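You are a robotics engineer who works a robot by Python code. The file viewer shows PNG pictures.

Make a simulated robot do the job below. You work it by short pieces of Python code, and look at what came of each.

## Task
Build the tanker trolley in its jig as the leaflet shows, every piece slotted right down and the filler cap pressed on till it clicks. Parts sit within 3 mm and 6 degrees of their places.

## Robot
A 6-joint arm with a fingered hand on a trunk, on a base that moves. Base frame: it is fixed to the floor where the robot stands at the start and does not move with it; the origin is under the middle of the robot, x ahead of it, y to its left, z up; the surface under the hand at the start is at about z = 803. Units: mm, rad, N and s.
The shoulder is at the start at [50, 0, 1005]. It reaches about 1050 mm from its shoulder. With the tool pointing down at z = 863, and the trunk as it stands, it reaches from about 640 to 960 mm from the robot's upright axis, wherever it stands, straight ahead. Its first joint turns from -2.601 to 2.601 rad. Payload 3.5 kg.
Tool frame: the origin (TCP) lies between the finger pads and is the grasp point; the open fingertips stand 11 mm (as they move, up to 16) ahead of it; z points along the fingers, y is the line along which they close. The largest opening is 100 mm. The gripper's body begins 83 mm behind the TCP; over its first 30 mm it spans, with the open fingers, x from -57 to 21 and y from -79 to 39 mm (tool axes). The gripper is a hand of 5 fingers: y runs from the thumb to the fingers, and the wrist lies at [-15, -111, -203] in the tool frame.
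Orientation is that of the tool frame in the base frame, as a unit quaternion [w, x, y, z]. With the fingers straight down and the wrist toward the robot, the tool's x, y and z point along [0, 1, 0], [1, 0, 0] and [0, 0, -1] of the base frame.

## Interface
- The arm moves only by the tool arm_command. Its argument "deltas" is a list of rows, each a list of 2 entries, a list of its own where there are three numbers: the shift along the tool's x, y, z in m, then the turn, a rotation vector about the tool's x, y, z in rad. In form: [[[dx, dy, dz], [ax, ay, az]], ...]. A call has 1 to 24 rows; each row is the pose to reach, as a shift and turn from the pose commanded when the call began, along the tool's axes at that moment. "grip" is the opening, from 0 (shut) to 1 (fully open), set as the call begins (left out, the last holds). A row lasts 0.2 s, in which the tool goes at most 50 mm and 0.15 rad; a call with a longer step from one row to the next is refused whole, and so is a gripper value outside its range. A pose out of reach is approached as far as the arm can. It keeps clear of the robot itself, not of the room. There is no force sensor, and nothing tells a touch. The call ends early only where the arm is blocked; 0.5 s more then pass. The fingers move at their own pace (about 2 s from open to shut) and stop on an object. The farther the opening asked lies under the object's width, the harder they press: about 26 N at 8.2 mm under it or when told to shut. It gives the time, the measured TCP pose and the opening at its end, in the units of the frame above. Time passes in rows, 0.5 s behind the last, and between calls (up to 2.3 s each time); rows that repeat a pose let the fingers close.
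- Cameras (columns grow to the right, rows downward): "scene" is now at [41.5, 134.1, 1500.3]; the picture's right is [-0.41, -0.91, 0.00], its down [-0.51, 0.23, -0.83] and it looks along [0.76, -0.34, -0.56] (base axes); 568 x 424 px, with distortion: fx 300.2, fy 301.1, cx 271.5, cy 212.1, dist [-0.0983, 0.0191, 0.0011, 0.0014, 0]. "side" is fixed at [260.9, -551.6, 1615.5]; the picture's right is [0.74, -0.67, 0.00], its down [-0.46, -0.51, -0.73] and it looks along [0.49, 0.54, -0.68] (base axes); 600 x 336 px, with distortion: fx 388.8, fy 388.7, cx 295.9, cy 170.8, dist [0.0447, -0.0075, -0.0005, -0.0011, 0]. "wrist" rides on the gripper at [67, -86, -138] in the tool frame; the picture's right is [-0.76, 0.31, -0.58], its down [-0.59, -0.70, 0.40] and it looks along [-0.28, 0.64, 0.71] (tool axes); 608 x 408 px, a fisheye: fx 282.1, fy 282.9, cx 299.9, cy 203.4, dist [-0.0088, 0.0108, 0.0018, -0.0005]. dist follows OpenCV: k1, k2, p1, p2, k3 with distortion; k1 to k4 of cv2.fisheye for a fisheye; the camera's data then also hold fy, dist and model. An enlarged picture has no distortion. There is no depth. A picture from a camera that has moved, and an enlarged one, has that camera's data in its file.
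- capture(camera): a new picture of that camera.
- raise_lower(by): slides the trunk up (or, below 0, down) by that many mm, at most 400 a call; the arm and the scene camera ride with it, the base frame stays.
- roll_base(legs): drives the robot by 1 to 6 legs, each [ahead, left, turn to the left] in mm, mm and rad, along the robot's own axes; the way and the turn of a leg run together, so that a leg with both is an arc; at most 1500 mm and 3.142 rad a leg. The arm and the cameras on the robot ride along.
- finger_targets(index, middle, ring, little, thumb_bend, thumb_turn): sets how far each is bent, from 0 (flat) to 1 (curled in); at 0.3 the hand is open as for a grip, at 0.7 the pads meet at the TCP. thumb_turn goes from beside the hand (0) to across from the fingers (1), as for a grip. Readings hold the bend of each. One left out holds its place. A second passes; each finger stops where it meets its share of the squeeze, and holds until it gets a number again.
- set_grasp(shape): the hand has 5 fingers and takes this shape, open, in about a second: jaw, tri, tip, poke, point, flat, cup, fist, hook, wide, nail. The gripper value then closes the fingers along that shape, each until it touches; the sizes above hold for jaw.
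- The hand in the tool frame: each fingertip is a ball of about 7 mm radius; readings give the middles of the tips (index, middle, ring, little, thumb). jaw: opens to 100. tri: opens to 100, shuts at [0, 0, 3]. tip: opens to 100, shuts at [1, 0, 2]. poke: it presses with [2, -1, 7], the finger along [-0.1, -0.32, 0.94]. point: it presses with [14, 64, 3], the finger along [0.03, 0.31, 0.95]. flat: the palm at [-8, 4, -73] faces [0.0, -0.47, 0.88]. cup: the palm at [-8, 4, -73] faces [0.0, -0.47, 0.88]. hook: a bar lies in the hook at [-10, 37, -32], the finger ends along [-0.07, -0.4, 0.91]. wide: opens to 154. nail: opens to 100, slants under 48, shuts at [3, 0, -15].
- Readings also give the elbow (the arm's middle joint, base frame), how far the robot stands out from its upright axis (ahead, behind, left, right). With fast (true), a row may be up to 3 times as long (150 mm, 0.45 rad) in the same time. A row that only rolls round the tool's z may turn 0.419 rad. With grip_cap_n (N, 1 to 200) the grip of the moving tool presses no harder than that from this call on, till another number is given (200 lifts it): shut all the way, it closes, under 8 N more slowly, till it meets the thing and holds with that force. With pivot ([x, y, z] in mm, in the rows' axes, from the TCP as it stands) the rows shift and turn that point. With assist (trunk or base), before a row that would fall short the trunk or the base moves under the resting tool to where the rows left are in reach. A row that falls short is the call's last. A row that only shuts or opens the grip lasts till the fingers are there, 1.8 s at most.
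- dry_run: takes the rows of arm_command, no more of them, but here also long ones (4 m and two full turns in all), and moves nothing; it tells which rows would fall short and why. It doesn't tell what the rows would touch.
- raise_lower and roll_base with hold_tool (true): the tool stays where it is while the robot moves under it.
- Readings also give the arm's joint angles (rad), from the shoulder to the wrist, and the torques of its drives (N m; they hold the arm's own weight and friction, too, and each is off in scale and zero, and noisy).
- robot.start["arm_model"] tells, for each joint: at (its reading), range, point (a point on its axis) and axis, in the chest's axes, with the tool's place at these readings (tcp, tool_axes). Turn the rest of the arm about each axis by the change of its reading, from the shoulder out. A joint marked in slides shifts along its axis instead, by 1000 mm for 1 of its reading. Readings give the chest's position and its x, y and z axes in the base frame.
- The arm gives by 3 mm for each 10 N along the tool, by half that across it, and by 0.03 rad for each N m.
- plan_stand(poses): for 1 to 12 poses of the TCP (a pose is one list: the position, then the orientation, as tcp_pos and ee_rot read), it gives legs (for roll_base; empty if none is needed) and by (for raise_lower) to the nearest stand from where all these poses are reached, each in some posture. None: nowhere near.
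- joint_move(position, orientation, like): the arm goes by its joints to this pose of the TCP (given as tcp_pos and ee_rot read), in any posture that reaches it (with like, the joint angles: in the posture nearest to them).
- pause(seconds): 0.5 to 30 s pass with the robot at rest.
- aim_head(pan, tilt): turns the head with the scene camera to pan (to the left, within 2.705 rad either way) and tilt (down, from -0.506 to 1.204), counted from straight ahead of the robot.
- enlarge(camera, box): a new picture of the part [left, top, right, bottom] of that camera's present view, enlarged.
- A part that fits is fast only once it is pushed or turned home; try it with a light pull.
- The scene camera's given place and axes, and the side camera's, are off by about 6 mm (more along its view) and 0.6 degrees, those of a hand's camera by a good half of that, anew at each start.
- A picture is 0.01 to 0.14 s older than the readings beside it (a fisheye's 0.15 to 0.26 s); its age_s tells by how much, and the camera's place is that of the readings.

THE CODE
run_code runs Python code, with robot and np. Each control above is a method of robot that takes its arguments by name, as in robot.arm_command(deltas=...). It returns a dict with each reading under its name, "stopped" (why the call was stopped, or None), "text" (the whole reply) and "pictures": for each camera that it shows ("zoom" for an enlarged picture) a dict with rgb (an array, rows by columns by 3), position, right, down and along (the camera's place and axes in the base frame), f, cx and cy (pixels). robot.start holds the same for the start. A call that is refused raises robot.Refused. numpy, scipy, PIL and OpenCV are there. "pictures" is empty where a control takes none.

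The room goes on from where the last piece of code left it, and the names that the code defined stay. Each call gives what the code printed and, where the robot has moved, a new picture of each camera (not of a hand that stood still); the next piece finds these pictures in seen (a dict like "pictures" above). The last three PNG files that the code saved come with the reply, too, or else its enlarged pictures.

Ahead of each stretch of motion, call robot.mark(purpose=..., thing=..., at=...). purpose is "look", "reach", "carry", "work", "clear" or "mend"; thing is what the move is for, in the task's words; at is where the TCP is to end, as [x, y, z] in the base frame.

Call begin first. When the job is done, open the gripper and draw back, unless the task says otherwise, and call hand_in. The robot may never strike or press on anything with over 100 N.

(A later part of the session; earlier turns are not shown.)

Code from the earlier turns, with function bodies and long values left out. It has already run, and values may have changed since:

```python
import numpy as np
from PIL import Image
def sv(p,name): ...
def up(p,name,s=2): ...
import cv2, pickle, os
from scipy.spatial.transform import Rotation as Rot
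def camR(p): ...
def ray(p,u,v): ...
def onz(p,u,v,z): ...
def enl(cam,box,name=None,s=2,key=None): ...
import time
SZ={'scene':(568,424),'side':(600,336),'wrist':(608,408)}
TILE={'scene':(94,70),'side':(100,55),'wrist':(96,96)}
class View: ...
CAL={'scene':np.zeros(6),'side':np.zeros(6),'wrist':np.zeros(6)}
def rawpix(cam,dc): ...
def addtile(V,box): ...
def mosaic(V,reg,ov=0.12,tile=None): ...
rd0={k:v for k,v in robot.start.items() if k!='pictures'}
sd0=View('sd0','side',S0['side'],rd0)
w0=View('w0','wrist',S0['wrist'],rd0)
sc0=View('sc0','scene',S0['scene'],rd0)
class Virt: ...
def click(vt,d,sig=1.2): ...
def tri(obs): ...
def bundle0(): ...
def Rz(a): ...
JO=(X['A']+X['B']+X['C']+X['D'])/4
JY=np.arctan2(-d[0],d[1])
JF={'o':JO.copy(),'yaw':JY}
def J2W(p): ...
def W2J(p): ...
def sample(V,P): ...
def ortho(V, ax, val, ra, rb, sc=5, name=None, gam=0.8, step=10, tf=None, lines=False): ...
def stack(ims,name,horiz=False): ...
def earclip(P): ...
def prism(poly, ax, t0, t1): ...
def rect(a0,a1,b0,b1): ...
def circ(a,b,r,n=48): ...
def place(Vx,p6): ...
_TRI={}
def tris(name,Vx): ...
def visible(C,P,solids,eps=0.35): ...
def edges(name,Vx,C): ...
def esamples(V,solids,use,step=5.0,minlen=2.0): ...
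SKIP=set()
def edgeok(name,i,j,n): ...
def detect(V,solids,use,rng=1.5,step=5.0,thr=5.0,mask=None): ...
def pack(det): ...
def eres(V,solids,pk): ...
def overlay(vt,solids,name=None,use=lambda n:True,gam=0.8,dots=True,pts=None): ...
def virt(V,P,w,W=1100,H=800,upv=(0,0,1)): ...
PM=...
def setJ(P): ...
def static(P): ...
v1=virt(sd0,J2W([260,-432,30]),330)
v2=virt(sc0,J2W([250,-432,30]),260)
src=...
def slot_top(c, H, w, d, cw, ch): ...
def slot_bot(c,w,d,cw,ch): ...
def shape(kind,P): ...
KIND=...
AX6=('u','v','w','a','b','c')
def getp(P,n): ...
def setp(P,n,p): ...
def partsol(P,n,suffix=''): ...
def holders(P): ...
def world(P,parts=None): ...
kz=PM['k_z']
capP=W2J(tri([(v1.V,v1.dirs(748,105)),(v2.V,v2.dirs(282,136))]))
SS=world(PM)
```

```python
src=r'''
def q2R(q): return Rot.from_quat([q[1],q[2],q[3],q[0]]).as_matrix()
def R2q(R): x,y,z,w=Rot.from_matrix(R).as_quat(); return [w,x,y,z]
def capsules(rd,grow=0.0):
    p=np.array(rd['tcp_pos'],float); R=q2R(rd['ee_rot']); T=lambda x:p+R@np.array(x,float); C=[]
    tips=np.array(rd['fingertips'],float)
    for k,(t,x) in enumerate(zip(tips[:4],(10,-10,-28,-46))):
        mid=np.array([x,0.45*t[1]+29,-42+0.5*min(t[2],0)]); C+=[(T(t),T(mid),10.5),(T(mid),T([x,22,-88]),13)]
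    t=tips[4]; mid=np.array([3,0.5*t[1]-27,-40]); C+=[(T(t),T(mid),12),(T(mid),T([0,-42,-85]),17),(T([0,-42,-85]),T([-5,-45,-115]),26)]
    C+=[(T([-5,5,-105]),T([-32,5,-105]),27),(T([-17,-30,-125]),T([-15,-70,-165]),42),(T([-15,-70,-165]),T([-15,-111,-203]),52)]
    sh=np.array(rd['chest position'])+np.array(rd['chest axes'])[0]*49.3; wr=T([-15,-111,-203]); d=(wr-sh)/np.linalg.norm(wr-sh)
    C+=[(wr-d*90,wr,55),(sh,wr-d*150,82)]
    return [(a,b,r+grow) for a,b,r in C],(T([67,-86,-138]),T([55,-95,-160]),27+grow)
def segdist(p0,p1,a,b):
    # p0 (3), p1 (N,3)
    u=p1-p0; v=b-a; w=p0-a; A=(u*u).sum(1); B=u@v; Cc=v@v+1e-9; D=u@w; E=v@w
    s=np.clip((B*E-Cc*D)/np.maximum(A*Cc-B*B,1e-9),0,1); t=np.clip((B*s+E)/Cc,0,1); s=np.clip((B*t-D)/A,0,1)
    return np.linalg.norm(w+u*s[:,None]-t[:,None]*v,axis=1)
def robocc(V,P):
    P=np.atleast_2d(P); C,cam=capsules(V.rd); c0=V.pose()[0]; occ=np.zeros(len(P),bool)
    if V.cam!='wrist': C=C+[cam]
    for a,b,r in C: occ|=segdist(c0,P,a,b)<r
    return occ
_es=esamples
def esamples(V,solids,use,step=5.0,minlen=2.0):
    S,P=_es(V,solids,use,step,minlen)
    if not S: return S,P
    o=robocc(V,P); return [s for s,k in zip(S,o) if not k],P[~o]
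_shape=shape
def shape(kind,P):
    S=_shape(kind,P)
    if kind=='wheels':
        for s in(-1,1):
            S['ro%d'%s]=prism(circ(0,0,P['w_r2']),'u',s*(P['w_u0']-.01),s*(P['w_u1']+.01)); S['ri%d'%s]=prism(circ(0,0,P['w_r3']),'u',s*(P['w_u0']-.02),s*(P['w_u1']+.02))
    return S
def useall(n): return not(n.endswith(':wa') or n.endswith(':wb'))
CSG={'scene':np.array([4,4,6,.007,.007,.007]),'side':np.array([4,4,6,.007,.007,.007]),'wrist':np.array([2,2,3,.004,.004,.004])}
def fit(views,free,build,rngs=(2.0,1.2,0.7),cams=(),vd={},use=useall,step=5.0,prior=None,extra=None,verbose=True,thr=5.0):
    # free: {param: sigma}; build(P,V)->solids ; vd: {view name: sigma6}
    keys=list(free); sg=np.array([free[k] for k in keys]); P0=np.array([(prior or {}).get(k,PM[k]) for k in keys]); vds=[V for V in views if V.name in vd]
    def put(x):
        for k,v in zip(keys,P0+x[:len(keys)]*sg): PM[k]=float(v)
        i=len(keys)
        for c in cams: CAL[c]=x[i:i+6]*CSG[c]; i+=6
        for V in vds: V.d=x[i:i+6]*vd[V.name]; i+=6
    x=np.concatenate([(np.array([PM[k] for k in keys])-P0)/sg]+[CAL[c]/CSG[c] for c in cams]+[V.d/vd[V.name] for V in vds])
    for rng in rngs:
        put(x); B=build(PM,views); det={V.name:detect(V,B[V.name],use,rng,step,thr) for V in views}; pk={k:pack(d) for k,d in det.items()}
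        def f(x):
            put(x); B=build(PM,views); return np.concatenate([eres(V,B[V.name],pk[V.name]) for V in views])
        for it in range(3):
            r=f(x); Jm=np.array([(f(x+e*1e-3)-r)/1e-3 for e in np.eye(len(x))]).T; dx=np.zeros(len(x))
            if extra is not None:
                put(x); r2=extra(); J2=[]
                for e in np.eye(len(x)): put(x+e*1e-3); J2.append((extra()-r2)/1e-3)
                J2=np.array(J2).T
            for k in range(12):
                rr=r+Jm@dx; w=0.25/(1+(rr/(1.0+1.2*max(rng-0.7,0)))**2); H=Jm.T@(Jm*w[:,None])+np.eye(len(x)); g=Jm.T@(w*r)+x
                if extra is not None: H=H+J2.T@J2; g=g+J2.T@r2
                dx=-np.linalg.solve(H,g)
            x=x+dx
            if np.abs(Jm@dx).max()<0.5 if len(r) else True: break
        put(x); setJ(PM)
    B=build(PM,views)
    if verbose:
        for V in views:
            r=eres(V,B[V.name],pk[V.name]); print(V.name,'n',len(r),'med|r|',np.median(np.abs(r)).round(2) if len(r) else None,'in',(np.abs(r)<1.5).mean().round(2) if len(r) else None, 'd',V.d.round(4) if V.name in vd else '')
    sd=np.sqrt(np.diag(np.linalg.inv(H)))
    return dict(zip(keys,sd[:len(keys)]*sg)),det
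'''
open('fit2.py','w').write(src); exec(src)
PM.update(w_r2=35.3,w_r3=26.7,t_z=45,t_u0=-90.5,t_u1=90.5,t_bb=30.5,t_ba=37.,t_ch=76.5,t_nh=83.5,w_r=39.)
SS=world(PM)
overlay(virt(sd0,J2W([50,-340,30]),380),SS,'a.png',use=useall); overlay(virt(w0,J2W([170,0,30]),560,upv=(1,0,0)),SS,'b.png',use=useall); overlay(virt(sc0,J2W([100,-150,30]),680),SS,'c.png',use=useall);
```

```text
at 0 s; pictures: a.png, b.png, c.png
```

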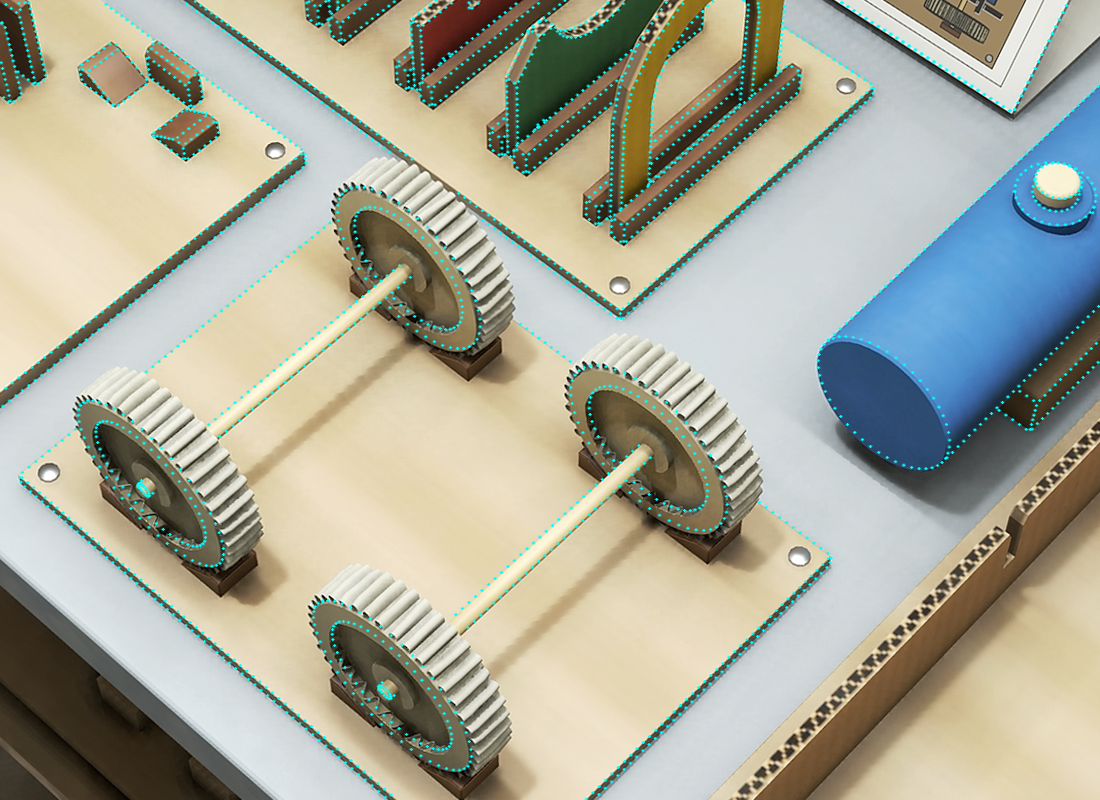

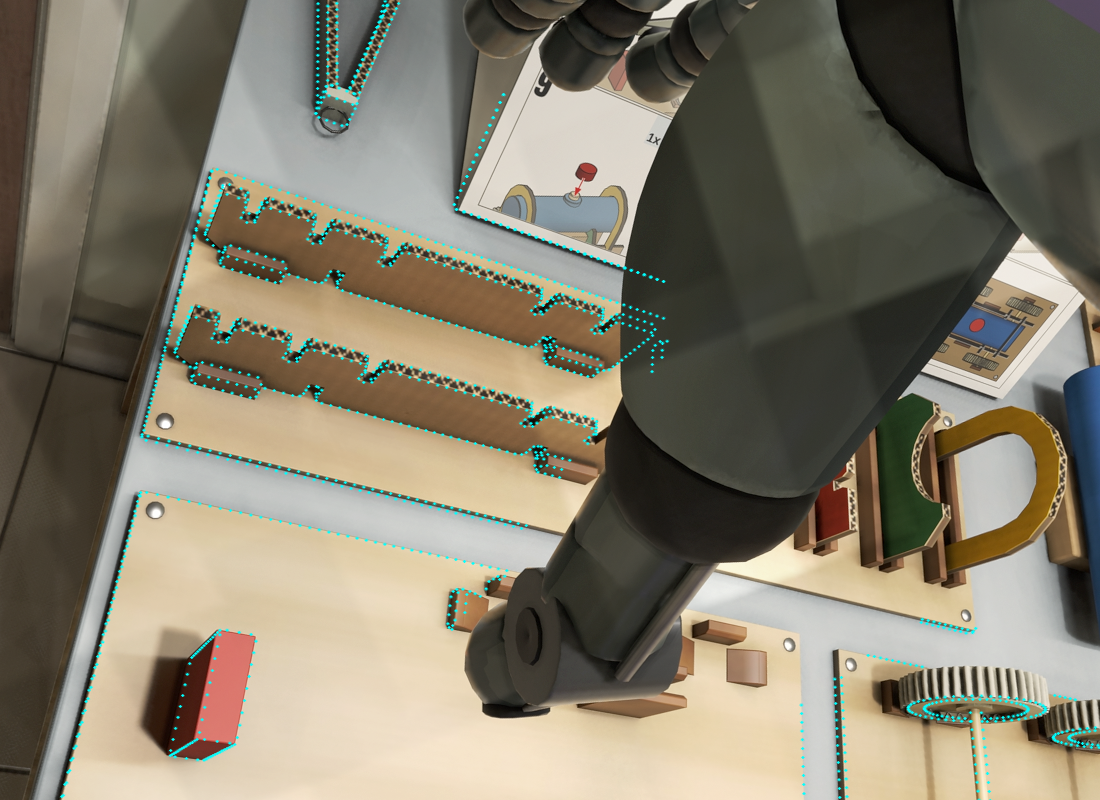

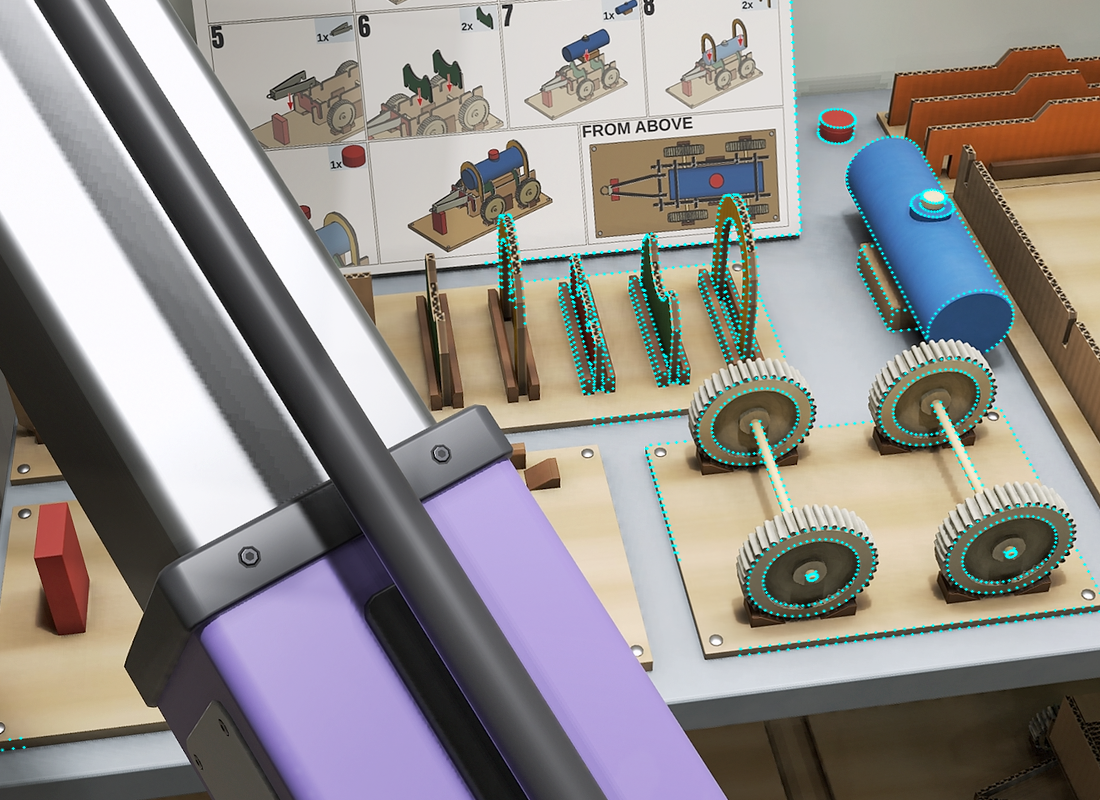

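```python
def robocc(V,P):
    P=np.atleast_2d(P); c0,R=V.pose()
    if getattr(V,'poly',None) is not None:
        px=rawpix(V.cam,(P-c0)@R.T); return np.array([any(cv2.pointPolygonTest(np.array(pl,np.float32),(float(a),float(b)),True)>-2 for pl in V.poly) for a,b in px],bool)
    C,cam=capsules(V.rd); occ=np.zeros(len(P),bool)
    C[-1]=(C[-1][0],C[-1][1],62); C[-2]=(C[-2][0],C[-2][1],48)
    if V.cam!='wrist': C=C+[cam]
    for a,b,r in C: occ|=segdist(c0,P,a,b)<r
    return occ
sc0.poly=[[(38,110),(75,98),(110,148),(203,258),(222,260),(362,424),(255,424),(150,315),(148,300),(55,160)]]
w0.poly=[[(243,335),(262,320),(277,318),(303,295),(320,250),(345,215),(303,195),(305,175),(380,137),(608,180),(608,408),(470,408),(470,350),(440,315),(410,280),(360,320),(310,340),(295,362),(250,357)]]
PM.update(l_v1=49.,w_r3=25.5,w_r2=34.8,w_al=71.5); PM['ws1.w']=36.6;PM['ws2.w']=36.6
free={k:2.0 for k in PM if '.' not in k}
free.update(jx=10,jy=10,jz=10,jyaw=0.02,l_v1=5,l_u1=5,l_w1=5,l_v0=5,l_u0=5)
for k in('w_r','s_cw','s_ch','d_u1','d_sd'): free.pop(k)
def tie(P):
    for n in('rail1','rail2','sad1','sad2','cross','hoop1','hoop2'): P[n+'.w']=P['k_z']
    for n in('tank','cap','draw'): P[n+'.w']=-P['jt']
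for n in KIND:
    free[n+'.u']=2.; free[n+'.v']=2.
    if n!='cap': free[n+'.c']=0.005
    if n.startswith('ws'): free[n+'.w']=2.
    if n.startswith('rail'): free[n+'.b']=0.01
    if KIND[n] in('cross','saddle','hoop'): free[n+'.a']=0.01
def bw(P,views):
    tie(P); S=world(P); return {V.name:S for V in views}
t=time.time()
sdv,det=fit([sd0,w0,sc0],free,bw,rngs=(2.0,1.2,0.8,0.7),cams=('scene','side','wrist'))
print(time.time()-t)
for c in CAL: print(c,CAL[c].round(4))
print({k:(round(PM[k],3 if abs(PM[k])<0.2 else 2),round(float(sdv[k]),2)) for k in free})
```

```text
sd0 n 4401 med|r| 0.3 in 0.9 d 
w0 n 2626 med|r| 0.46 in 0.85 d 
sc0 n 2721 med|r| 0.35 in 0.89 d 
80.73048377037048
scene [ 2.1112  4.8218 -7.6175  0.0056 -0.0014  0.0051]
side [ 0.2711  1.245  11.2509  0.0021  0.0004  0.0056]
wrist [ 1.6769 -1.0187 -0.7413  0.004   0.0048 -0.0019]
{'jx': (661.83, 1.95), 'jy': (123.9, 1.78), 'jz': (812.02, 2.06), 'jyaw': (-0.08, 0.0), 'ja': (87.08, 0.11), 'jb': (178.25, 0.22), 'jt': (8.38, 0.08), 'rb_u': (19.71, 0.07), 'rb_v0': (129.17, 0.18), 'rb_v1': (143.71, 0.19), 'rb_h': (63.92, 0.17), 'g_u': (35.7, 0.05), 'g_gap': (3.52, 0.04), 'g_out': (9.39, 0.04), 'g_v': (-59.41, 0.09), 'g_hl': (17.78, 0.08), 'g_h': (42.83, 0.14), 'g_cw': (2.01, 0.07), 'g_ch': (2.79, 0.19), 'ax_d': (59.48, 0.08), 'o_in': (72.07, 0.1), 'o_out': (78.92, 0.12), 'o_hl': (11.8, 0.09), 'o_h': (16.15, 0.14), 'c_u0': (52.58, 0.08), 'c_u1': (70.41, 0.1), 'c_v0': (10.16, 0.08), 'c_v1': (30.06, 0.06), 'c_h': (8.84, 0.1), 'k_u0': (114.11, 0.14), 'k_u1': (262.68, 0.33), 'k_v0': (-317.08, 0.39), 'k_v1': (183.28, 0.24), 'k_z': (-2.89, 0.08), 'p_u0': (-84.21, 0.12), 'p_u1': (84.24, 0.14), 'p_v0': (-441.0, 0.54), 'p_v1': (-208.23, 0.26), 'l_u0': (287.93, 0.36), 'l_w0': (-3.11, 0.12), 'l_u1': (436.75, 0.55), 'l_w1':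 (254.47, 0.34), 'l_v0': (-365.2, 0.45), 'l_v1': (51.23, 0.1), 't': (5.13, 0.04), 'sw': (6.33, 0.07), 'r_h': (52.02, 0.13), 'r_v0': (-163.75, 0.25), 'r_v1': (64.59, 0.12), 'r_c': (11.87, 0.37), 'r_nw': (6.63, 0.15), 'r_nd': (17.39, 0.29), 'r_s0': (49.59, 0.1), 'r_s1': (17.89, 0.07), 'r_s2': (17.81, 0.07), 'r_sd': (16.47, 0.16), 'x_a': (48.74, 0.1), 'x_sd': (9.47, 0.63), 'x_h': (38.97, 0.14), 'x_td': (11.69, 0.35), 'd_b': (18.62, 0.07), 'sa_h': (60.13, 0.16), 'sa_r': (28.91, 0.26), 'sa_b': (38.86, 0.15), 'sa_h1': (44.15, 0.25), 'sa_a': (35.89, 0.17), 'h_ri': (29.63, 0.08), 'h_ro': (45.87, 0.09), 'h_zc': (56.47, 0.37), 'h_zo': (44.83, 0.42), 'h_zi': (29.49, 0.45), 'w_ar': (2.9, 0.04), 'w_al': (71.5, 2.0), 'w_u0': (53.19, 1.0), 'w_u1': (69.77, 1.0), 't_z': (43.43, 0.11), 't_r': (28.76, 0.05), 't_u0': (-91.05, 0.24), 't_u1': (89.98, 0.26), 't_ba': (37.33, 0.18), 't_bb': (31.09, 0.1), 't_bh': (19.5, 0.21), 't_nu': (-0.44, 0.21), 't_cr': (13.99, 0.08), 't_ch': (75.29, 0.17), 't_nr': (7.95, 0.07), 't_nh': (82.75, 0.18), 'cap_r': (13.75, 0.08), 'cap_h': (14.34, 0.2), 'd_h': (19.37, 0.15), 'd_u0': (-99.23, 0.23), 'd_u2': (-15.07, 0.35), 'd_u3': (13.29, 0.45), 'd_a': (5.84, 0.1), 'd_n': (8.59, 0.11), 'hv0': (-89.12, 0.12), 'hdv': (49.57, 0.06), 'hu0': (136.87, 0.18), 'hu1': (240.08, 0.33), 'hgap': (5.45, 0.03), 'hout': (10.3, 0.03), 'hh': (11.16, 0.08), 'ru1': (153.72, 0.2), 'ru2': (218.12, 0.28), 'rv1': (153.68, 0.21), 'rv2': (-24.74, 0.13), 'rhl': (14.63, 0.07), 'w_r2': (34.98, 0.06), 'w_r3': (26.81, 0.06), 'rail1.u': (153.58, 0.2), 'rail1.v': (114.15, 0.16), 'rail1.c': (-0.0, 0.0), 'rail1.b': (0.001, 0.0), 'rail2.u': (218.07, 0.28), 'rail2.v': (114.16, 0.16), 'rail2.c': (-0.0, 0.0), 'rail2.b': (0.001, 0.0), 'cross.u': (188.75, 0.25), 'cross.v': (-188.23, 0.28), 'cross.c': (0.002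, 0.0), 'cross.a': (-0.003, 0.0), 'sad1.u': (188.78, 0.26), 'sad1.v': (-89.09, 0.17), 'sad1.c': (0.003, 0.0), 'sad1.a': (-0.001, 0.0), 'sad2.u': (188.86, 0.25), 'sad2.v': (-237.75, 0.33), 'sad2.c': (0.001, 0.0), 'sad2.a': (0.001, 0.0), 'hoop1.u': (188.67, 0.25), 'hoop1.v': (-138.38, 0.21), 'hoop1.c': (-0.003, 0.0), 'hoop1.a': (-0.001, 0.0), 'hoop2.u': (188.56, 0.24), 'hoop2.v': (-287.58, 0.37), 'hoop2.c': (0.0, 0.0), 'hoop2.a': (-0.002, 0.0), 'ws1.u': (-0.51, 1.0), 'ws1.v': (-267.9, 0.33), 'ws1.c': (-0.0, 0.0), 'ws1.w': (35.76, 0.1), 'ws2.u': (-0.57, 1.0), 'ws2.v': (-381.4, 0.47), 'ws2.c': (-0.0, 0.0), 'ws2.w': (35.81, 0.11), 'tank.u': (213.67, 0.32), 'tank.v': (-427.8, 0.53), 'tank.c': (0.001, 0.0), 'cap.u': (423.41, 0.55), 'cap.v': (-431.86, 0.54), 'draw.u': (420.63, 0.47), 'draw.v': (129.81, 0.18), 'draw.c': (0.001, 0.0)}
at 0 s; pictures: none, as the robot has not moved
```

```python
src=r'''
AM=robot.start['arm_model']; Q0=np.array(AM['at']); QR=np.array(AM['range']); AP=np.array(AM['point']); AA=np.array(AM['axis'])
T0p=np.array(AM['tcp']); T0R=np.array(AM['tool_axes']).T; U_,_,Vt_=np.linalg.svd(T0R); T0R=U_@Vt_
def fk(q):
    R=np.eye(3); t=np.zeros(3)
    for i in (0,1,3,4,5,6):
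        a=AA[i]/np.linalg.norm(AA[i]); d=q[i]-Q0[i]
        if AM['slides'][i]: t=t+R@(a*1000*d)
        else:
            Ri=Rot.from_rotvec(a*d).as_matrix(); t=t+R@(AP[i]-Ri@AP[i]); R=R@Ri
    return R@T0p+t,R@T0R
ACT=[0,1,3,4,5,6]
def ik(p,R,q,st):
    # st=(x,y,heading,chest z)
    Rb=Rz(st[2]); pc=Rb.T@(np.array(p)-[st[0],st[1],st[3]]); Rc=Rb.T@R; q=np.array(q,float)
    def e(q): a,b=fk(q); return np.r_[(a-pc)/200,Rot.from_matrix(b@Rc.T).as_rotvec()]
    for it in range(30):
        r=e(q)
        if np.abs(r).max()<1e-5: break
        Jm=np.array([(e(q+1e-5*np.eye(7)[i])-r)/1e-5 for i in ACT]).T; d=-np.linalg.solve(Jm.T@Jm+1e-6*np.eye(6),Jm.T@r); d*=min(1,0.4/np.abs(d).max()); q[ACT]+=d
    return q
def marg(q): m=np.minimum(q-QR[:,0],QR[:,1]-q); m[2]=9; return m
def RJ(phi,pitch=0,roll=0):
    # tool axes in the jig frame: phi = heading of tool y (deg); pitch about tool y; roll about tool x
    c,s=np.cos(np.radians(phi)),np.sin(np.radians(phi)); R=np.array([[-s,c,0],[c,s,0],[0,0,-1.]]).T
    return R@Rot.from_rotvec([0,np.radians(pitch),0]).as_matrix()@Rot.from_rotvec([np.radians(roll),0,0]).as_matrix()
def PW(pJ,RJm): return J2W(pJ),Rz(JF['yaw'])@RJm
'''
open('kin.py','w').write(src); exec(src)
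print(RJ(90,-35).round(2))
KEY=[('ws1',(0,-268,36),-90,0),('front',(0,0,40),-90,0),('ws2',(0,-381,36),-90,0),('rear',(0,-119,40),-90,0),('mid',(100,0,120),-45,0),
('rail1',(153.6,64,37),0,0),('far',(35.7,-50,65),0,0),('rail2',(218,64,37),0,0),('nearup',(-35.7,-50,150),0,0),('near',(-35.7,-50,65),0,0),('mid',(100,-100,150),45,0),
('cross',(189,-188,25),90,0),('crossP',(0,50,75),90,0),('draw',(370,130,2),90,-35),('mid',(200,130,150),45,-35),('drawP',(0,100,75),0,-35),('mid',(100,0,150),-45,0),
('sad1',(189,-89,25),-90,0),('sad1P',(0,-18,78),-90,0),('sad2',(189,-238,25),-90,0),('sad2P',(0,-101,78),-90,0),('tank',(213,-428,33),-90,0),('mid',(100,-250,180),-45,0),('tankup',(0,-59,190),0,0),('tankP',(0,-59,113),0,0),('mid',(100,-100,200),-45,0),
('hoop1',(189,-138,90),-90,0),('hoop1up',(0,18,250),-90,0),('hoop1P',(0,18,150),-90,0),('hoop2',(189,-288,90),-90,0),('hoop2P',(0,-137,150),-90,0),('mid',(200,-300,200),-50,0),('cap',(423,-432,3),-20,0),('capP',(0,-59,155),-20,0)]
def table(st):
    q=np.array(robot.start['joint angles']); q=ik(*PW((0,0,250),RJ(-45)),q,st)
    for n,p,ph,pi in KEY:
        q=ik(*PW(p,RJ(ph,pi)),q,st); m=marg(q); print('%8s'%n,q[ACT].round(2),'' if m.min()>0.01 else 'LIMIT %d %.3f'%(m.argmin(),m.min()))
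table((0,0,0,1004))
```

```text
[[-0.82  0.    0.57]
 [ 0.    1.   -0.  ]
 [-0.57  0.   -0.82]]
     ws1 [ 0.05  1.65  0.11 -0.65 -1.65  1.55] 
   front [-0.37  1.65  0.17 -0.61 -1.9   1.9 ] 
     ws2 [ 0.24  1.65  0.12 -0.64 -1.54  1.39] 
    rear [-0.2   1.65  0.13 -0.64 -1.8   1.74] 
     mid [-0.3   1.77  0.19 -0.59 -1.49  1.13] 
   rail1 [-0.25  1.64  0.2  -0.23 -1.03  0.39] 
     far [-0.12  1.71  0.06 -0.14 -1.08  0.23] 
   rail2 [-0.22  1.63  0.26 -0.21 -1.02  0.36] 
  nearup [-0.16  1.9   0.01 -0.15 -1.27  0.23] 
    near [-0.16  1.73 -0.01 -0.16 -1.1   0.26] LIMIT 3 -0.007
     mid [ 0.1   1.82  0.17  0.46 -1.36 -0.8 ] 
   cross [ 0.23  1.61  0.34  0.64 -1.7  -1.67] LIMIT 3 -0.003
  crossP [-0.1   1.71  0.15  0.63 -1.57 -1.34] 
    draw [-0.14  1.55  0.41  0.65 -0.94 -1.79] LIMIT 3 -0.076
     mid [-0.35  1.75  0.25 -0.28 -0.94 -0.5 ] 
   drawP [-0.58  1.66  0.14 -0.83 -1.44  0.47] 
     mid [-0.3   1.81  0.2  -0.59 -1.53  1.1 ] 
    sad1 [-0.17  1.61  0.32 -0.64 -1.75  1.74] 
   sad1P [-0.35  1.71  0.17 -0.63 -1.94  1.84] 
    sad2 [ 0.02  1.62  0.3  -0.65 -1.64  1.59] 
   sad2P [-0.22  1.71  0.14 -0.65 -1.87  1.73] 
    tank [ 0.26  1.62  0.33 -0.64 -1.51  1.4 ] LIMIT 3 -0.001
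     mid [ 0.09  1.87  0.16 -0.44 -1.4   0.74] 
  tankup [-0.12  1.95  0.06 -0.13 -1.32  0.19] 
   tankP [-0.12  1.81  0.03 -0.13 -1.18  0.21] 
     mid [-0.15  1.89  0.18 -0.54 -1.52  0.94] 
   hoop1 [-0.11  1.7   0.31 -0.65 -1.78  1.64] 
 hoop1up [-0.4   1.95  0.23 -0.7  -2.15  1.72] LIMIT 5 -0.147
  hoop1P [-0.4   1.81  0.2  -0.65 -2.05  1.81] LIMIT 5 -0.039
   hoop2 [ 0.08  1.7   0.3  -0.65 -1.67  1.49] 
  hoop2P [-0.17  1.83  0.15 -0.67 -1.93  1.61] 
     mid [ 0.15  1.86  0.27 -0.46 -1.39  0.78] 
     cap [ 0.33  1.59  0.46 -0.07 -0.94  0.12] LIMIT 3 -0.132
    capP [-0.2   1.88  0.06 -0.37 -1.35  0.61]
at 0 s; pictures: none, as the robot has not moved
```

```python
def toolpose(V):
    # tool pose from the reading; orientation from the wrist camera's finer axes where there is one
    return np.array(V.rd['tcp_pos'],float),q2R(V.rd['ee_rot'])
def tipsW(rd): return np.array(rd['tcp_pos'])+np.array(rd['fingertips'])@q2R(rd['ee_rot']).T
def drawtips(vt,im,rd,r=7):
    pos,_=vt.V.pose()
    for P in tipsW(rd):
        p=vt.proj(P); rr=r*vt.f/np.linalg.norm(P-pos); cv2.circle(im,(int(p[0]*16),int(p[1]*16)),int(rr*16),(0,255,0),1,cv2.LINE_AA,4)
    return im
def G(vt,gam=0.6): return np.ascontiguousarray((255*(vt.img/255.)**gam).astype(np.uint8))
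vt=virt(sd0,np.array(rd0['tcp_pos'])+[-10,0,50],260); Image.fromarray(drawtips(vt,G(vt),rd0)).save('a.png')
vt=virt(w0,np.array(rd0['tcp_pos'])+[0,0,20],210,1100,900); Image.fromarray(drawtips(vt,G(vt),rd0)).save('b.png')
Rt=q2R(rd0['ee_rot']); print(Rt.T@(w0.pos-rd0['tcp_pos']), (w0.R@Rt).round(4))
print(robot.dry_run(deltas=[[[0,0,0.001],[0,0,0]]])['text'])
```

```text
[  66.60578834  -85.40578834 -137.415284  ] [[-0.7569  0.3068 -0.5771]
 [-0.5884 -0.7042  0.3974]
 [-0.2845  0.6403  0.7135]]
every row is in reach
fingertips at the last pose, as now bent (base frame): [[749.0, 272.0, 1154.0], [751.0, 255.0, 1150.0], [751.0, 238.0, 1154.0], [747.0, 223.0, 1175.0], [636.0, 266.0, 1151.0]]
at 0 s; pictures: scene, wrist, side, a.png, b.png
```

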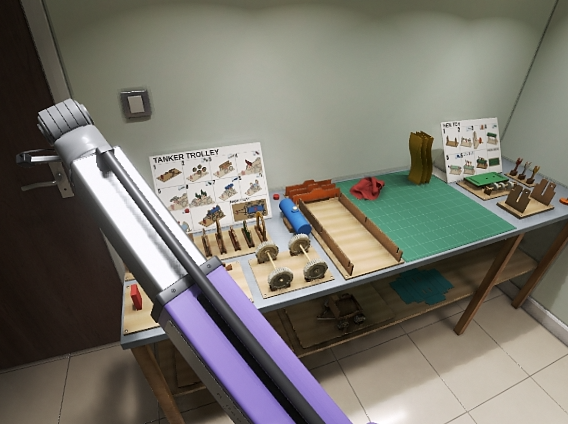

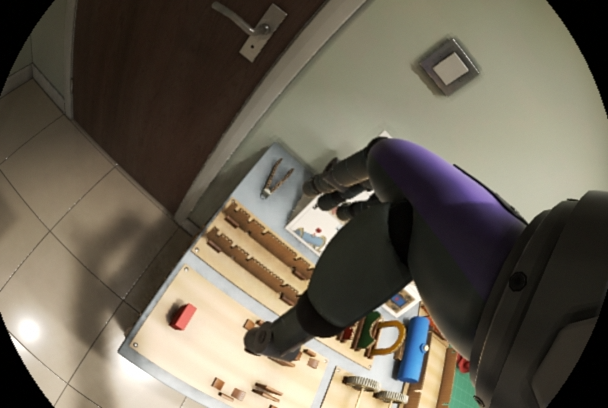

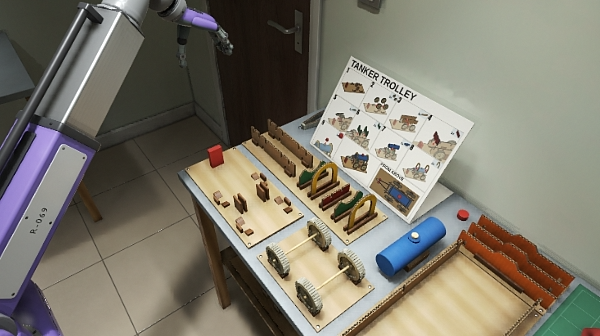

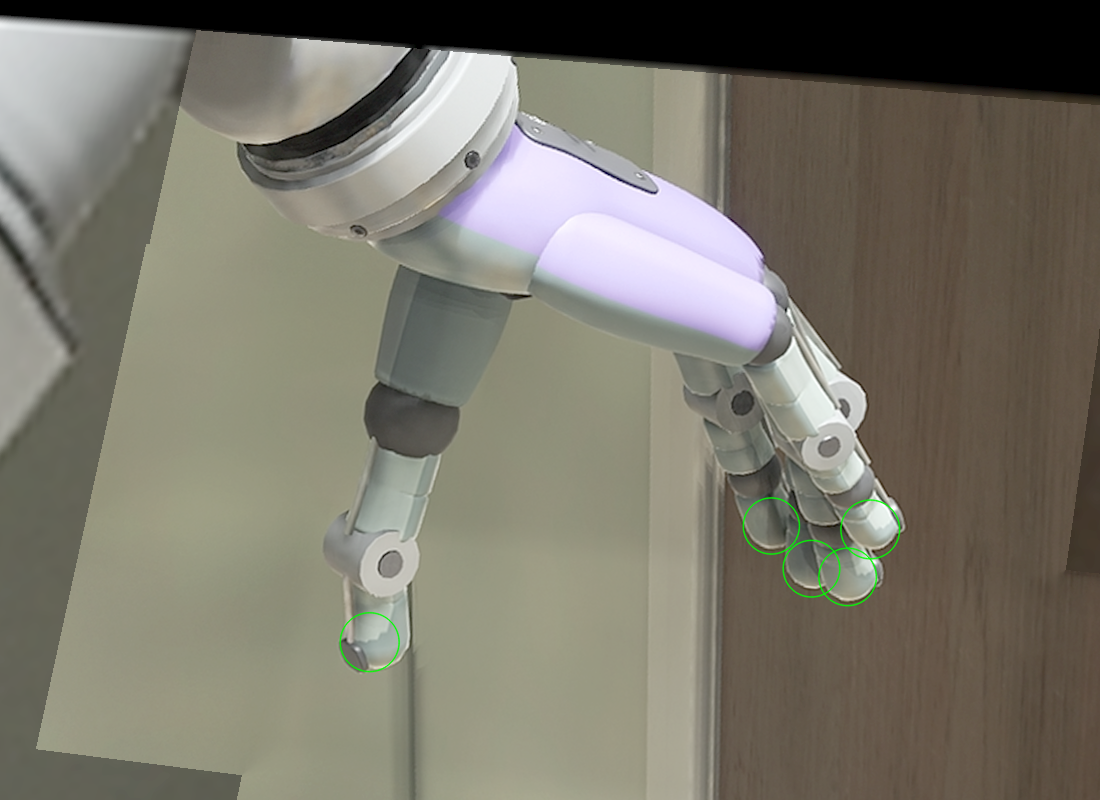

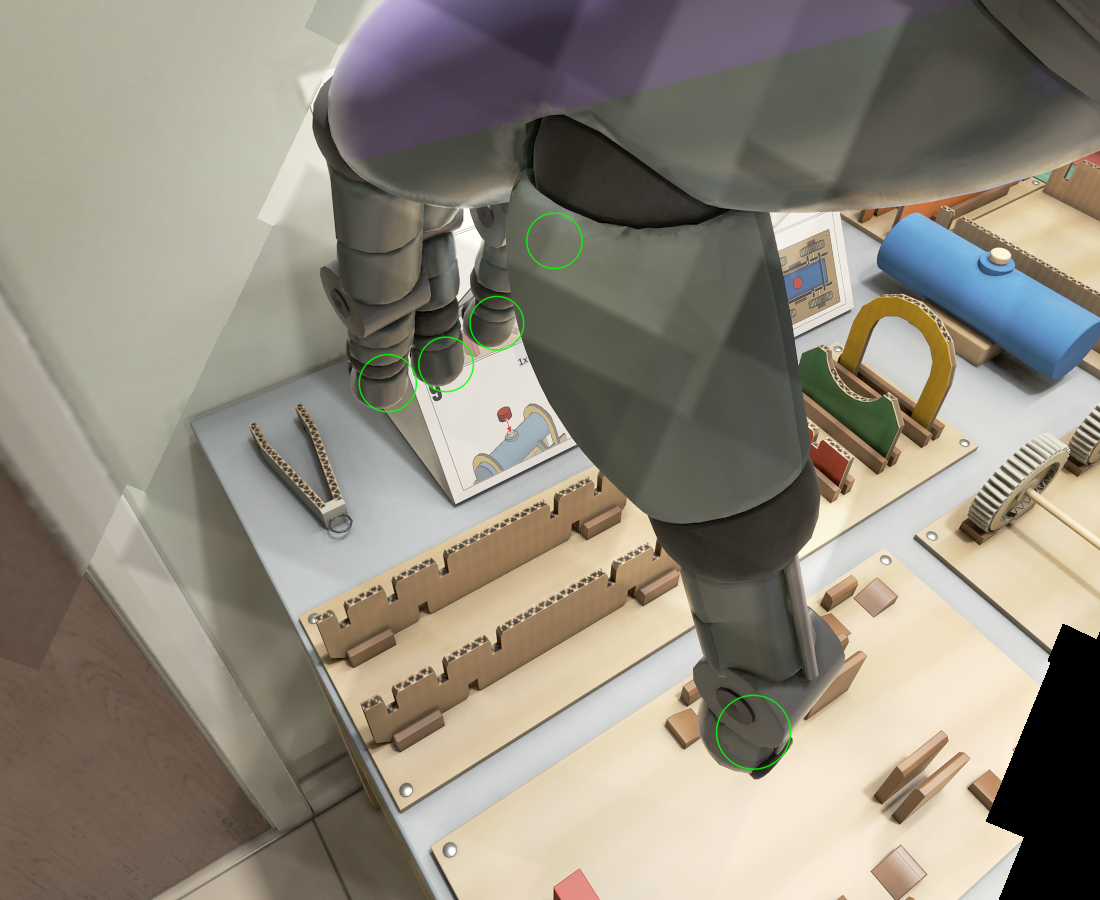

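```python
src=r'''
from scipy.spatial.transform import Slerp
LOG=[]
def dense(wps,p0,R0):
    # wps: list of dict(p,R,r=corner radius,v=speed in mm/row)
    P=[np.array(p0,float)]+[np.array(w['p'],float) for w in wps]; Rs=[R0]+[w['R'] for w in wps]; vs=[w.get('v',46) for w in wps]; rs=[0]+[w.get('r',0) for w in wps]
    n=len(wps); sl=Slerp(np.arange(n+1),Rot.from_matrix(np.array(Rs))); L=[np.linalg.norm(P[i+1]-P[i]) for i in range(n)]
    lin=lambda t:(lambda i:P[i]+(P[i+1]-P[i])*(t-i))(min(int(t),n-1))
    fa=[0]*(n+1); fb=[0]*(n+1)
    for i in range(1,n):
        fa[i]=min(rs[i]/max(L[i-1],1e-6),1-fb[i-1] if i>1 else 1); fb[i]=min(rs[i]/max(L[i],1e-6),0.5 if (i<n-1 and rs[i+1]>0) else 1)
    T=[];X=[];Vv=[]
    for i in range(n):
        for t in np.linspace(i+fb[i],i+1-fa[i+1],60): T.append(t); X.append(lin(t)); Vv.append(vs[i])
        if i<n-1 and fa[i+1]>0:
            a,b=i+1-fa[i+1],i+1+fb[i+1]
            for s in np.linspace(0,1,40):
                T.append((1-s)**2*a+2*s*(1-s)*(i+1)+s*s*b); X.append((1-s)**2*lin(a)+2*s*(1-s)*P[i+1]+s*s*lin(b)); Vv.append(vs[i]*(1-s)+vs[i+1]*s)
    return np.clip(np.array(T),0,n),np.array(X),np.array(Vv),sl
def plan(wps,acc=16.0,wmax=0.138,start=None):
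    p0,R0=start or (CMD['p'],CMD['R'])
    T,X,Vv,sl=dense(wps,p0,R0); Rr=sl(T); dp=np.linalg.norm(np.diff(X,axis=0),axis=1); da=(Rr[:-1].inv()*Rr[1:]).magnitude()
    ds=np.maximum(np.maximum(dp,da*46/wmax),1e-7); vm=np.minimum(Vv[1:]*ds/np.maximum(dp,1e-9),46); v=np.r_[0,np.minimum(vm[:-1],vm[1:]),0]
    for i in range(len(ds)): v[i+1]=min(v[i+1],np.sqrt(v[i]**2+2*acc*ds[i]))
    for i in range(len(ds)-1,-1,-1): v[i]=min(v[i],np.sqrt(v[i+1]**2+2*acc*ds[i]))
    t=np.r_[0,np.cumsum(2*ds/np.maximum(v[1:]+v[:-1],1e-3))]; n=max(1,int(np.ceil(t[-1]-0.05))); tt=np.arange(1,n+1)/n*t[-1]
    Xs=np.array([np.interp(tt,t,X[:,k]) for k in range(3)]).T; Rs=sl(np.interp(tt,t,T)).as_matrix()
    return list(zip(Xs,Rs))
def deltas(rows): return [[(CMD['R'].T@(p-CMD['p'])/1000).tolist(),Rot.from_matrix(CMD['R'].T@R).as_rotvec().tolist()] for p,R in rows]
def wp(pJ,RJm,r=0,v=46): p,R=PW(pJ,RJm); return dict(p=p,R=R,r=r,v=v)
def stand(rd): s=rd['robot x, y, heading']; return (s[0],s[1],s[2],rd['chest position'][2])
def check(rows):
    q=np.array(RD['joint angles']); m=np.full(7,9.)
    for p,R in rows: q=ik(p,R,q,stand(RD)); m=np.minimum(m,marg(q))
    print('rows',len(rows),'joint margins',m[ACT].round(3)); return m.min()
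def took(r,what=''):
    global RD,PICS
    RD={k:v for k,v in r.items() if k!='pictures'}; PICS=r.get('pictures',{})
    e=np.array(RD['tcp_pos'])-CMD['p']; a=Rot.from_matrix(q2R(RD['ee_rot'])@CMD['R'].T).as_rotvec(); Rj=Rz(JF['yaw'])
    LOG.append((what,CMD['p'].copy(),CMD['R'].copy(),RD))
    print(what,'t',RD['clock'],'stopped',RD['stopped'],'| J',W2J(RD['tcp_pos']).round(1),'err',(e@Rj).round(1),(a@Rj).round(4),'grip',RD['grip_width'],'chest z',RD['chest position'][2])
    print('   tips',RD['fingertips'],'\n   torq',RD['joint torques'],'q',RD['joint angles'])
    extra=[l for l in RD['text'].split('\n') if l.split(':')[0] not in RD]
    if extra: print('   ',extra)
def run(rows,what='',**kw):
    assert len(rows)<=24,len(rows)
    r=robot.arm_command(deltas=deltas(rows),**kw); CMD['p'],CMD['R']=rows[-1][0].copy(),rows[-1][1].copy(); took(r,what); return r
def mark(purpose,thing,rows): robot.mark(purpose=purpose,thing=thing,at=[round(float(x),1) for x in (rows[-1][0] if isinstance(rows,list) else rows)])
def hold(what='',n=1,**kw): return run([(CMD['p'],CMD['R'])]*n,what,**kw)
def newview(name,cam,pts,margin=4,tile=None,maxt=12):
    r=robot.capture(camera=cam); p=r['pictures'][cam]; V=View(name,cam,p,RD); V.cmd=(CMD['p'].copy(),CMD['R'].copy())
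    if pts is not None: cover(V,pts,margin,tile,maxt)
    return V
def cover(V,pts,margin=4,tile=None,maxt=12):
    pos,R=V.pose(); dc=(np.array(pts)-pos)@R.T; px=rawpix(V.cam,dc); W,H=SZ[V.cam]; ok=(dc[:,2]>10)&(px[:,0]>0)&(px[:,0]<W)&(px[:,1]>0)&(px[:,1]<H); px=px[ok]
    if not len(px): return
    tw,th=tile or TILE[V.cam]; x0,y0=np.maximum(px.min(0)-margin,0); x1,y1=np.minimum(px.max(0)+margin,[W,H]); ov=.14
    nx=max(1,int(np.ceil((x1-x0-tw)/(tw*(1-ov))))+1); ny=max(1,int(np.ceil((y1-y0-th)/(th*(1-ov))))+1)
    xs=np.linspace(x0,x1-tw,nx) if nx>1 else [np.clip((x0+x1-tw)/2,0,W-tw)]; ys=np.linspace(y0,y1-th,ny) if ny>1 else [np.clip((y0+y1-th)/2,0,H-th)]
    B=[(((px[:,0]>x)&(px[:,0]<x+tw)&(px[:,1]>y)&(px[:,1]<y+th)).sum(),x,y) for y in ys for x in xs]
    for c,x,y in sorted(B,reverse=True)[:maxt]:
        if c: addtile(V,[x,y,x+tw,y+th])
def boxpts(u,v,w,n=7): return J2W(np.array([(a,b,c) for a in np.linspace(*u,n) for b in np.linspace(*v,n) for c in np.linspace(*w,3)]))
'''
open('mot.py','w').write(src); exec(src)
RD=rd0; CMD={'p':np.array([693.9,265.9,1155.2]),'R':np.array([[0,1,0],[1,0,0],[0,0,-1.]])}
import re
def drytips(sh,rv=(0,0,0)):
    t=robot.dry_run(deltas=[[list(sh),list(rv)]])['text']; l=[x for x in t.split('\n') if x.startswith('fingertips')][0]; return np.array(eval(l.split(': ')[1]))
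A=np.array([drytips([k*1e-4]*3)-CMD['R']@np.array([k*.1]*3) for k in range(10)]).mean(0)
est=A-np.array(RD['fingertips'])@CMD['R'].T; print(est.round(2),est.mean(0))
CMD['p']=est.mean(0)
rows=plan([wp((10,-268,150),RJ(-90),r=70),wp((10,-268,80),RJ(-90))]); check(rows)
print(robot.dry_run(deltas=deltas(rows))['text'])
print([W2J(p).round(0).tolist() for p,R in rows])
```

```text
[[ 693.45  265.85 1154.95]
 [ 693.85  266.05 1155.65]
 [ 693.45  265.45 1154.85]
 [ 693.25  266.25 1155.55]
 [ 693.45  266.05 1155.05]] [ 693.49  265.93 1155.21]
rows 17 joint margins [2.131 0.3   0.12  2.193 0.196 1.5  ]
every row is in reach
fingertips at the last pose, as now bent (base frame): [[652.0, -199.0, 892.0], [635.0, -200.0, 888.0], [618.0, -198.0, 892.0], [603.0, -193.0, 913.0], [655.0, -86.0, 889.0]]
[[20.0, 138.0, 340.0], [20.0, 121.0, 332.0], [19.0, 92.0, 319.0], [18.0, 58.0, 303.0], [17.0, 24.0, 287.0], [16.0, -10.0, 271.0], [16.0, -44.0, 255.0], [15.0, -78.0, 239.0], [14.0, -112.0, 223.0], [13.0, -146.0, 207.0], [12.0, -180.0, 191.0], [11.0, -212.0, 176.0], [11.0, -229.0, 165.0], [10.0, -248.0, 146.0], [10.0, -264.0, 111.0], [10.0, -268.0, 88.0], [10.0, -268.0, 80.0]]
at 0 s; pictures: scene, wrist, side
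```

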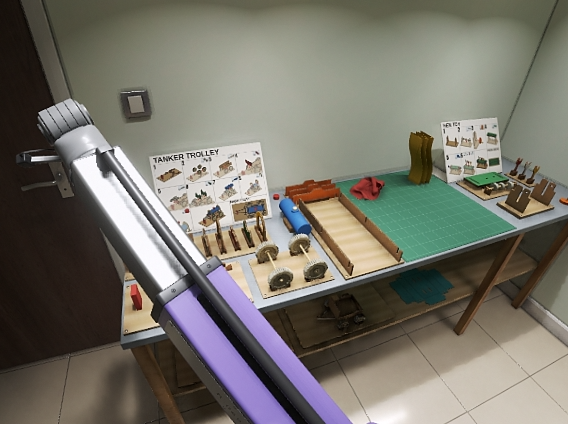

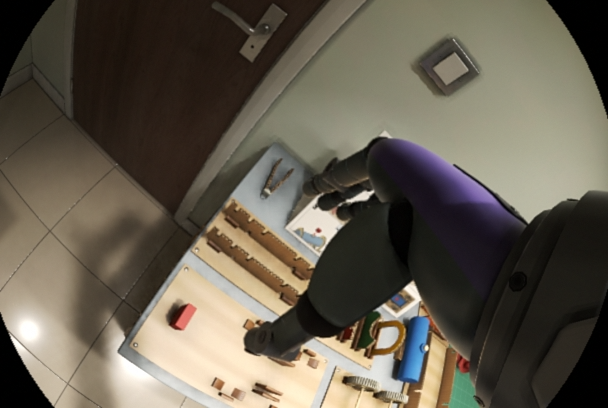

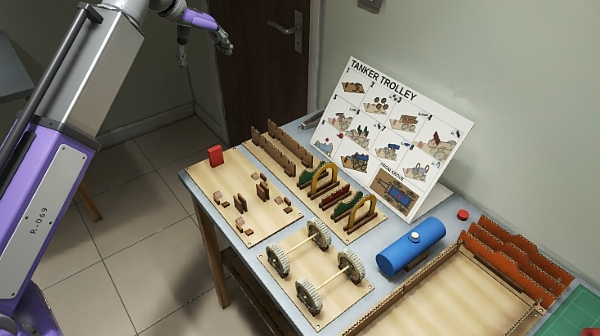

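```python
mark('reach','first wheelset',rows); run(rows,'pre ws1',grip=0.36)
print(RD['text'])
w1=newview('w1','wrist',boxpts((-90,90),(-445,-200),(-3,70),12),maxt=14)
sd1=newview('sd1','side',boxpts((-80,80),(-340,-150),(0,220)),maxt=8)
sc1=newview('sc1','scene',boxpts((-90,260),(-445,180),(0,120)),maxt=9)
SS=world(PM)
vt=virt(w1,J2W([0,-290,36]),260); Image.fromarray(drawtips(vt,overlay(vt,SS,use=useall,gam=.7),RD)).save('a.png')
vt=virt(sd1,J2W([10,-250,110]),330); Image.fromarray(drawtips(vt,overlay(vt,SS,use=useall,gam=.7),RD)).save('b.png')
vt=virt(sc1,J2W([10,-220,110]),450); Image.fromarray(drawtips(vt,overlay(vt,SS,use=useall,gam=.7),RD)).save('c.png')
```

```text
pre ws1 t 4.4 stopped None | J [  10.6 -267.3   79.9] err [ 0.6  0.7 -0.1] [-0.004  -0.0002  0.0022] grip 35.5 chest z 1004.4
   tips [[6.2, 25.1, 3.8], [-11.6, 24.9, 2.8], [-27.8, 24.8, 1.1], [-41.8, 25.6, -13.0], [-0.3, -25.7, 3.0]] 
   torq [0.42, 17.32, -0.58, 4.22, -0.7, 0.05, 0.04] q [0.054, 1.721, 0.0, 0.122, -0.654, -1.705, 1.496]
clock: 4.4
tcp_pos: [651.0, -143.4, 891.9]
ee_rot: [0.002, 0.999, -0.039, 0.0]
grip_width: 35.5
shape: jaw
bend: [0.56, 0.56, 0.56, 0.58, 0.57, 1.0]
fingertips: [[6.2, 25.1, 3.8], [-11.6, 24.9, 2.8], [-27.8, 24.8, 1.1], [-41.8, 25.6, -13.0], [-0.3, -25.7, 3.0]]
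joint angles: [0.054, 1.721, 0.0, 0.122, -0.654, -1.705, 1.496]
joint torques: [0.42, 17.32, -0.58, 4.22, -0.7, 0.05, 0.04]
elbow: [546.8, -27.3, 1079.3]
joints allow a turn about the tool's z of: [0.524, -2.443]
trunk travel left (down, up): [-500.0, 210.0]
robot x, y, heading: [1.5, -0.2, 0.004]
stands out: [744.0, 310.0, 310.0, 310.0]
chest position: [0.7, 0.7, 1004.4]
chest axes: [[1.0, 0.0, -0.0008], [0.0, 1.0, -0.0005], [0.0008, 0.0005, 1.0]]
head pan, tilt: [-0.417, 0.595]
at 4 s; pictures: scene, wrist, side, a.png, b.png, c.png
```

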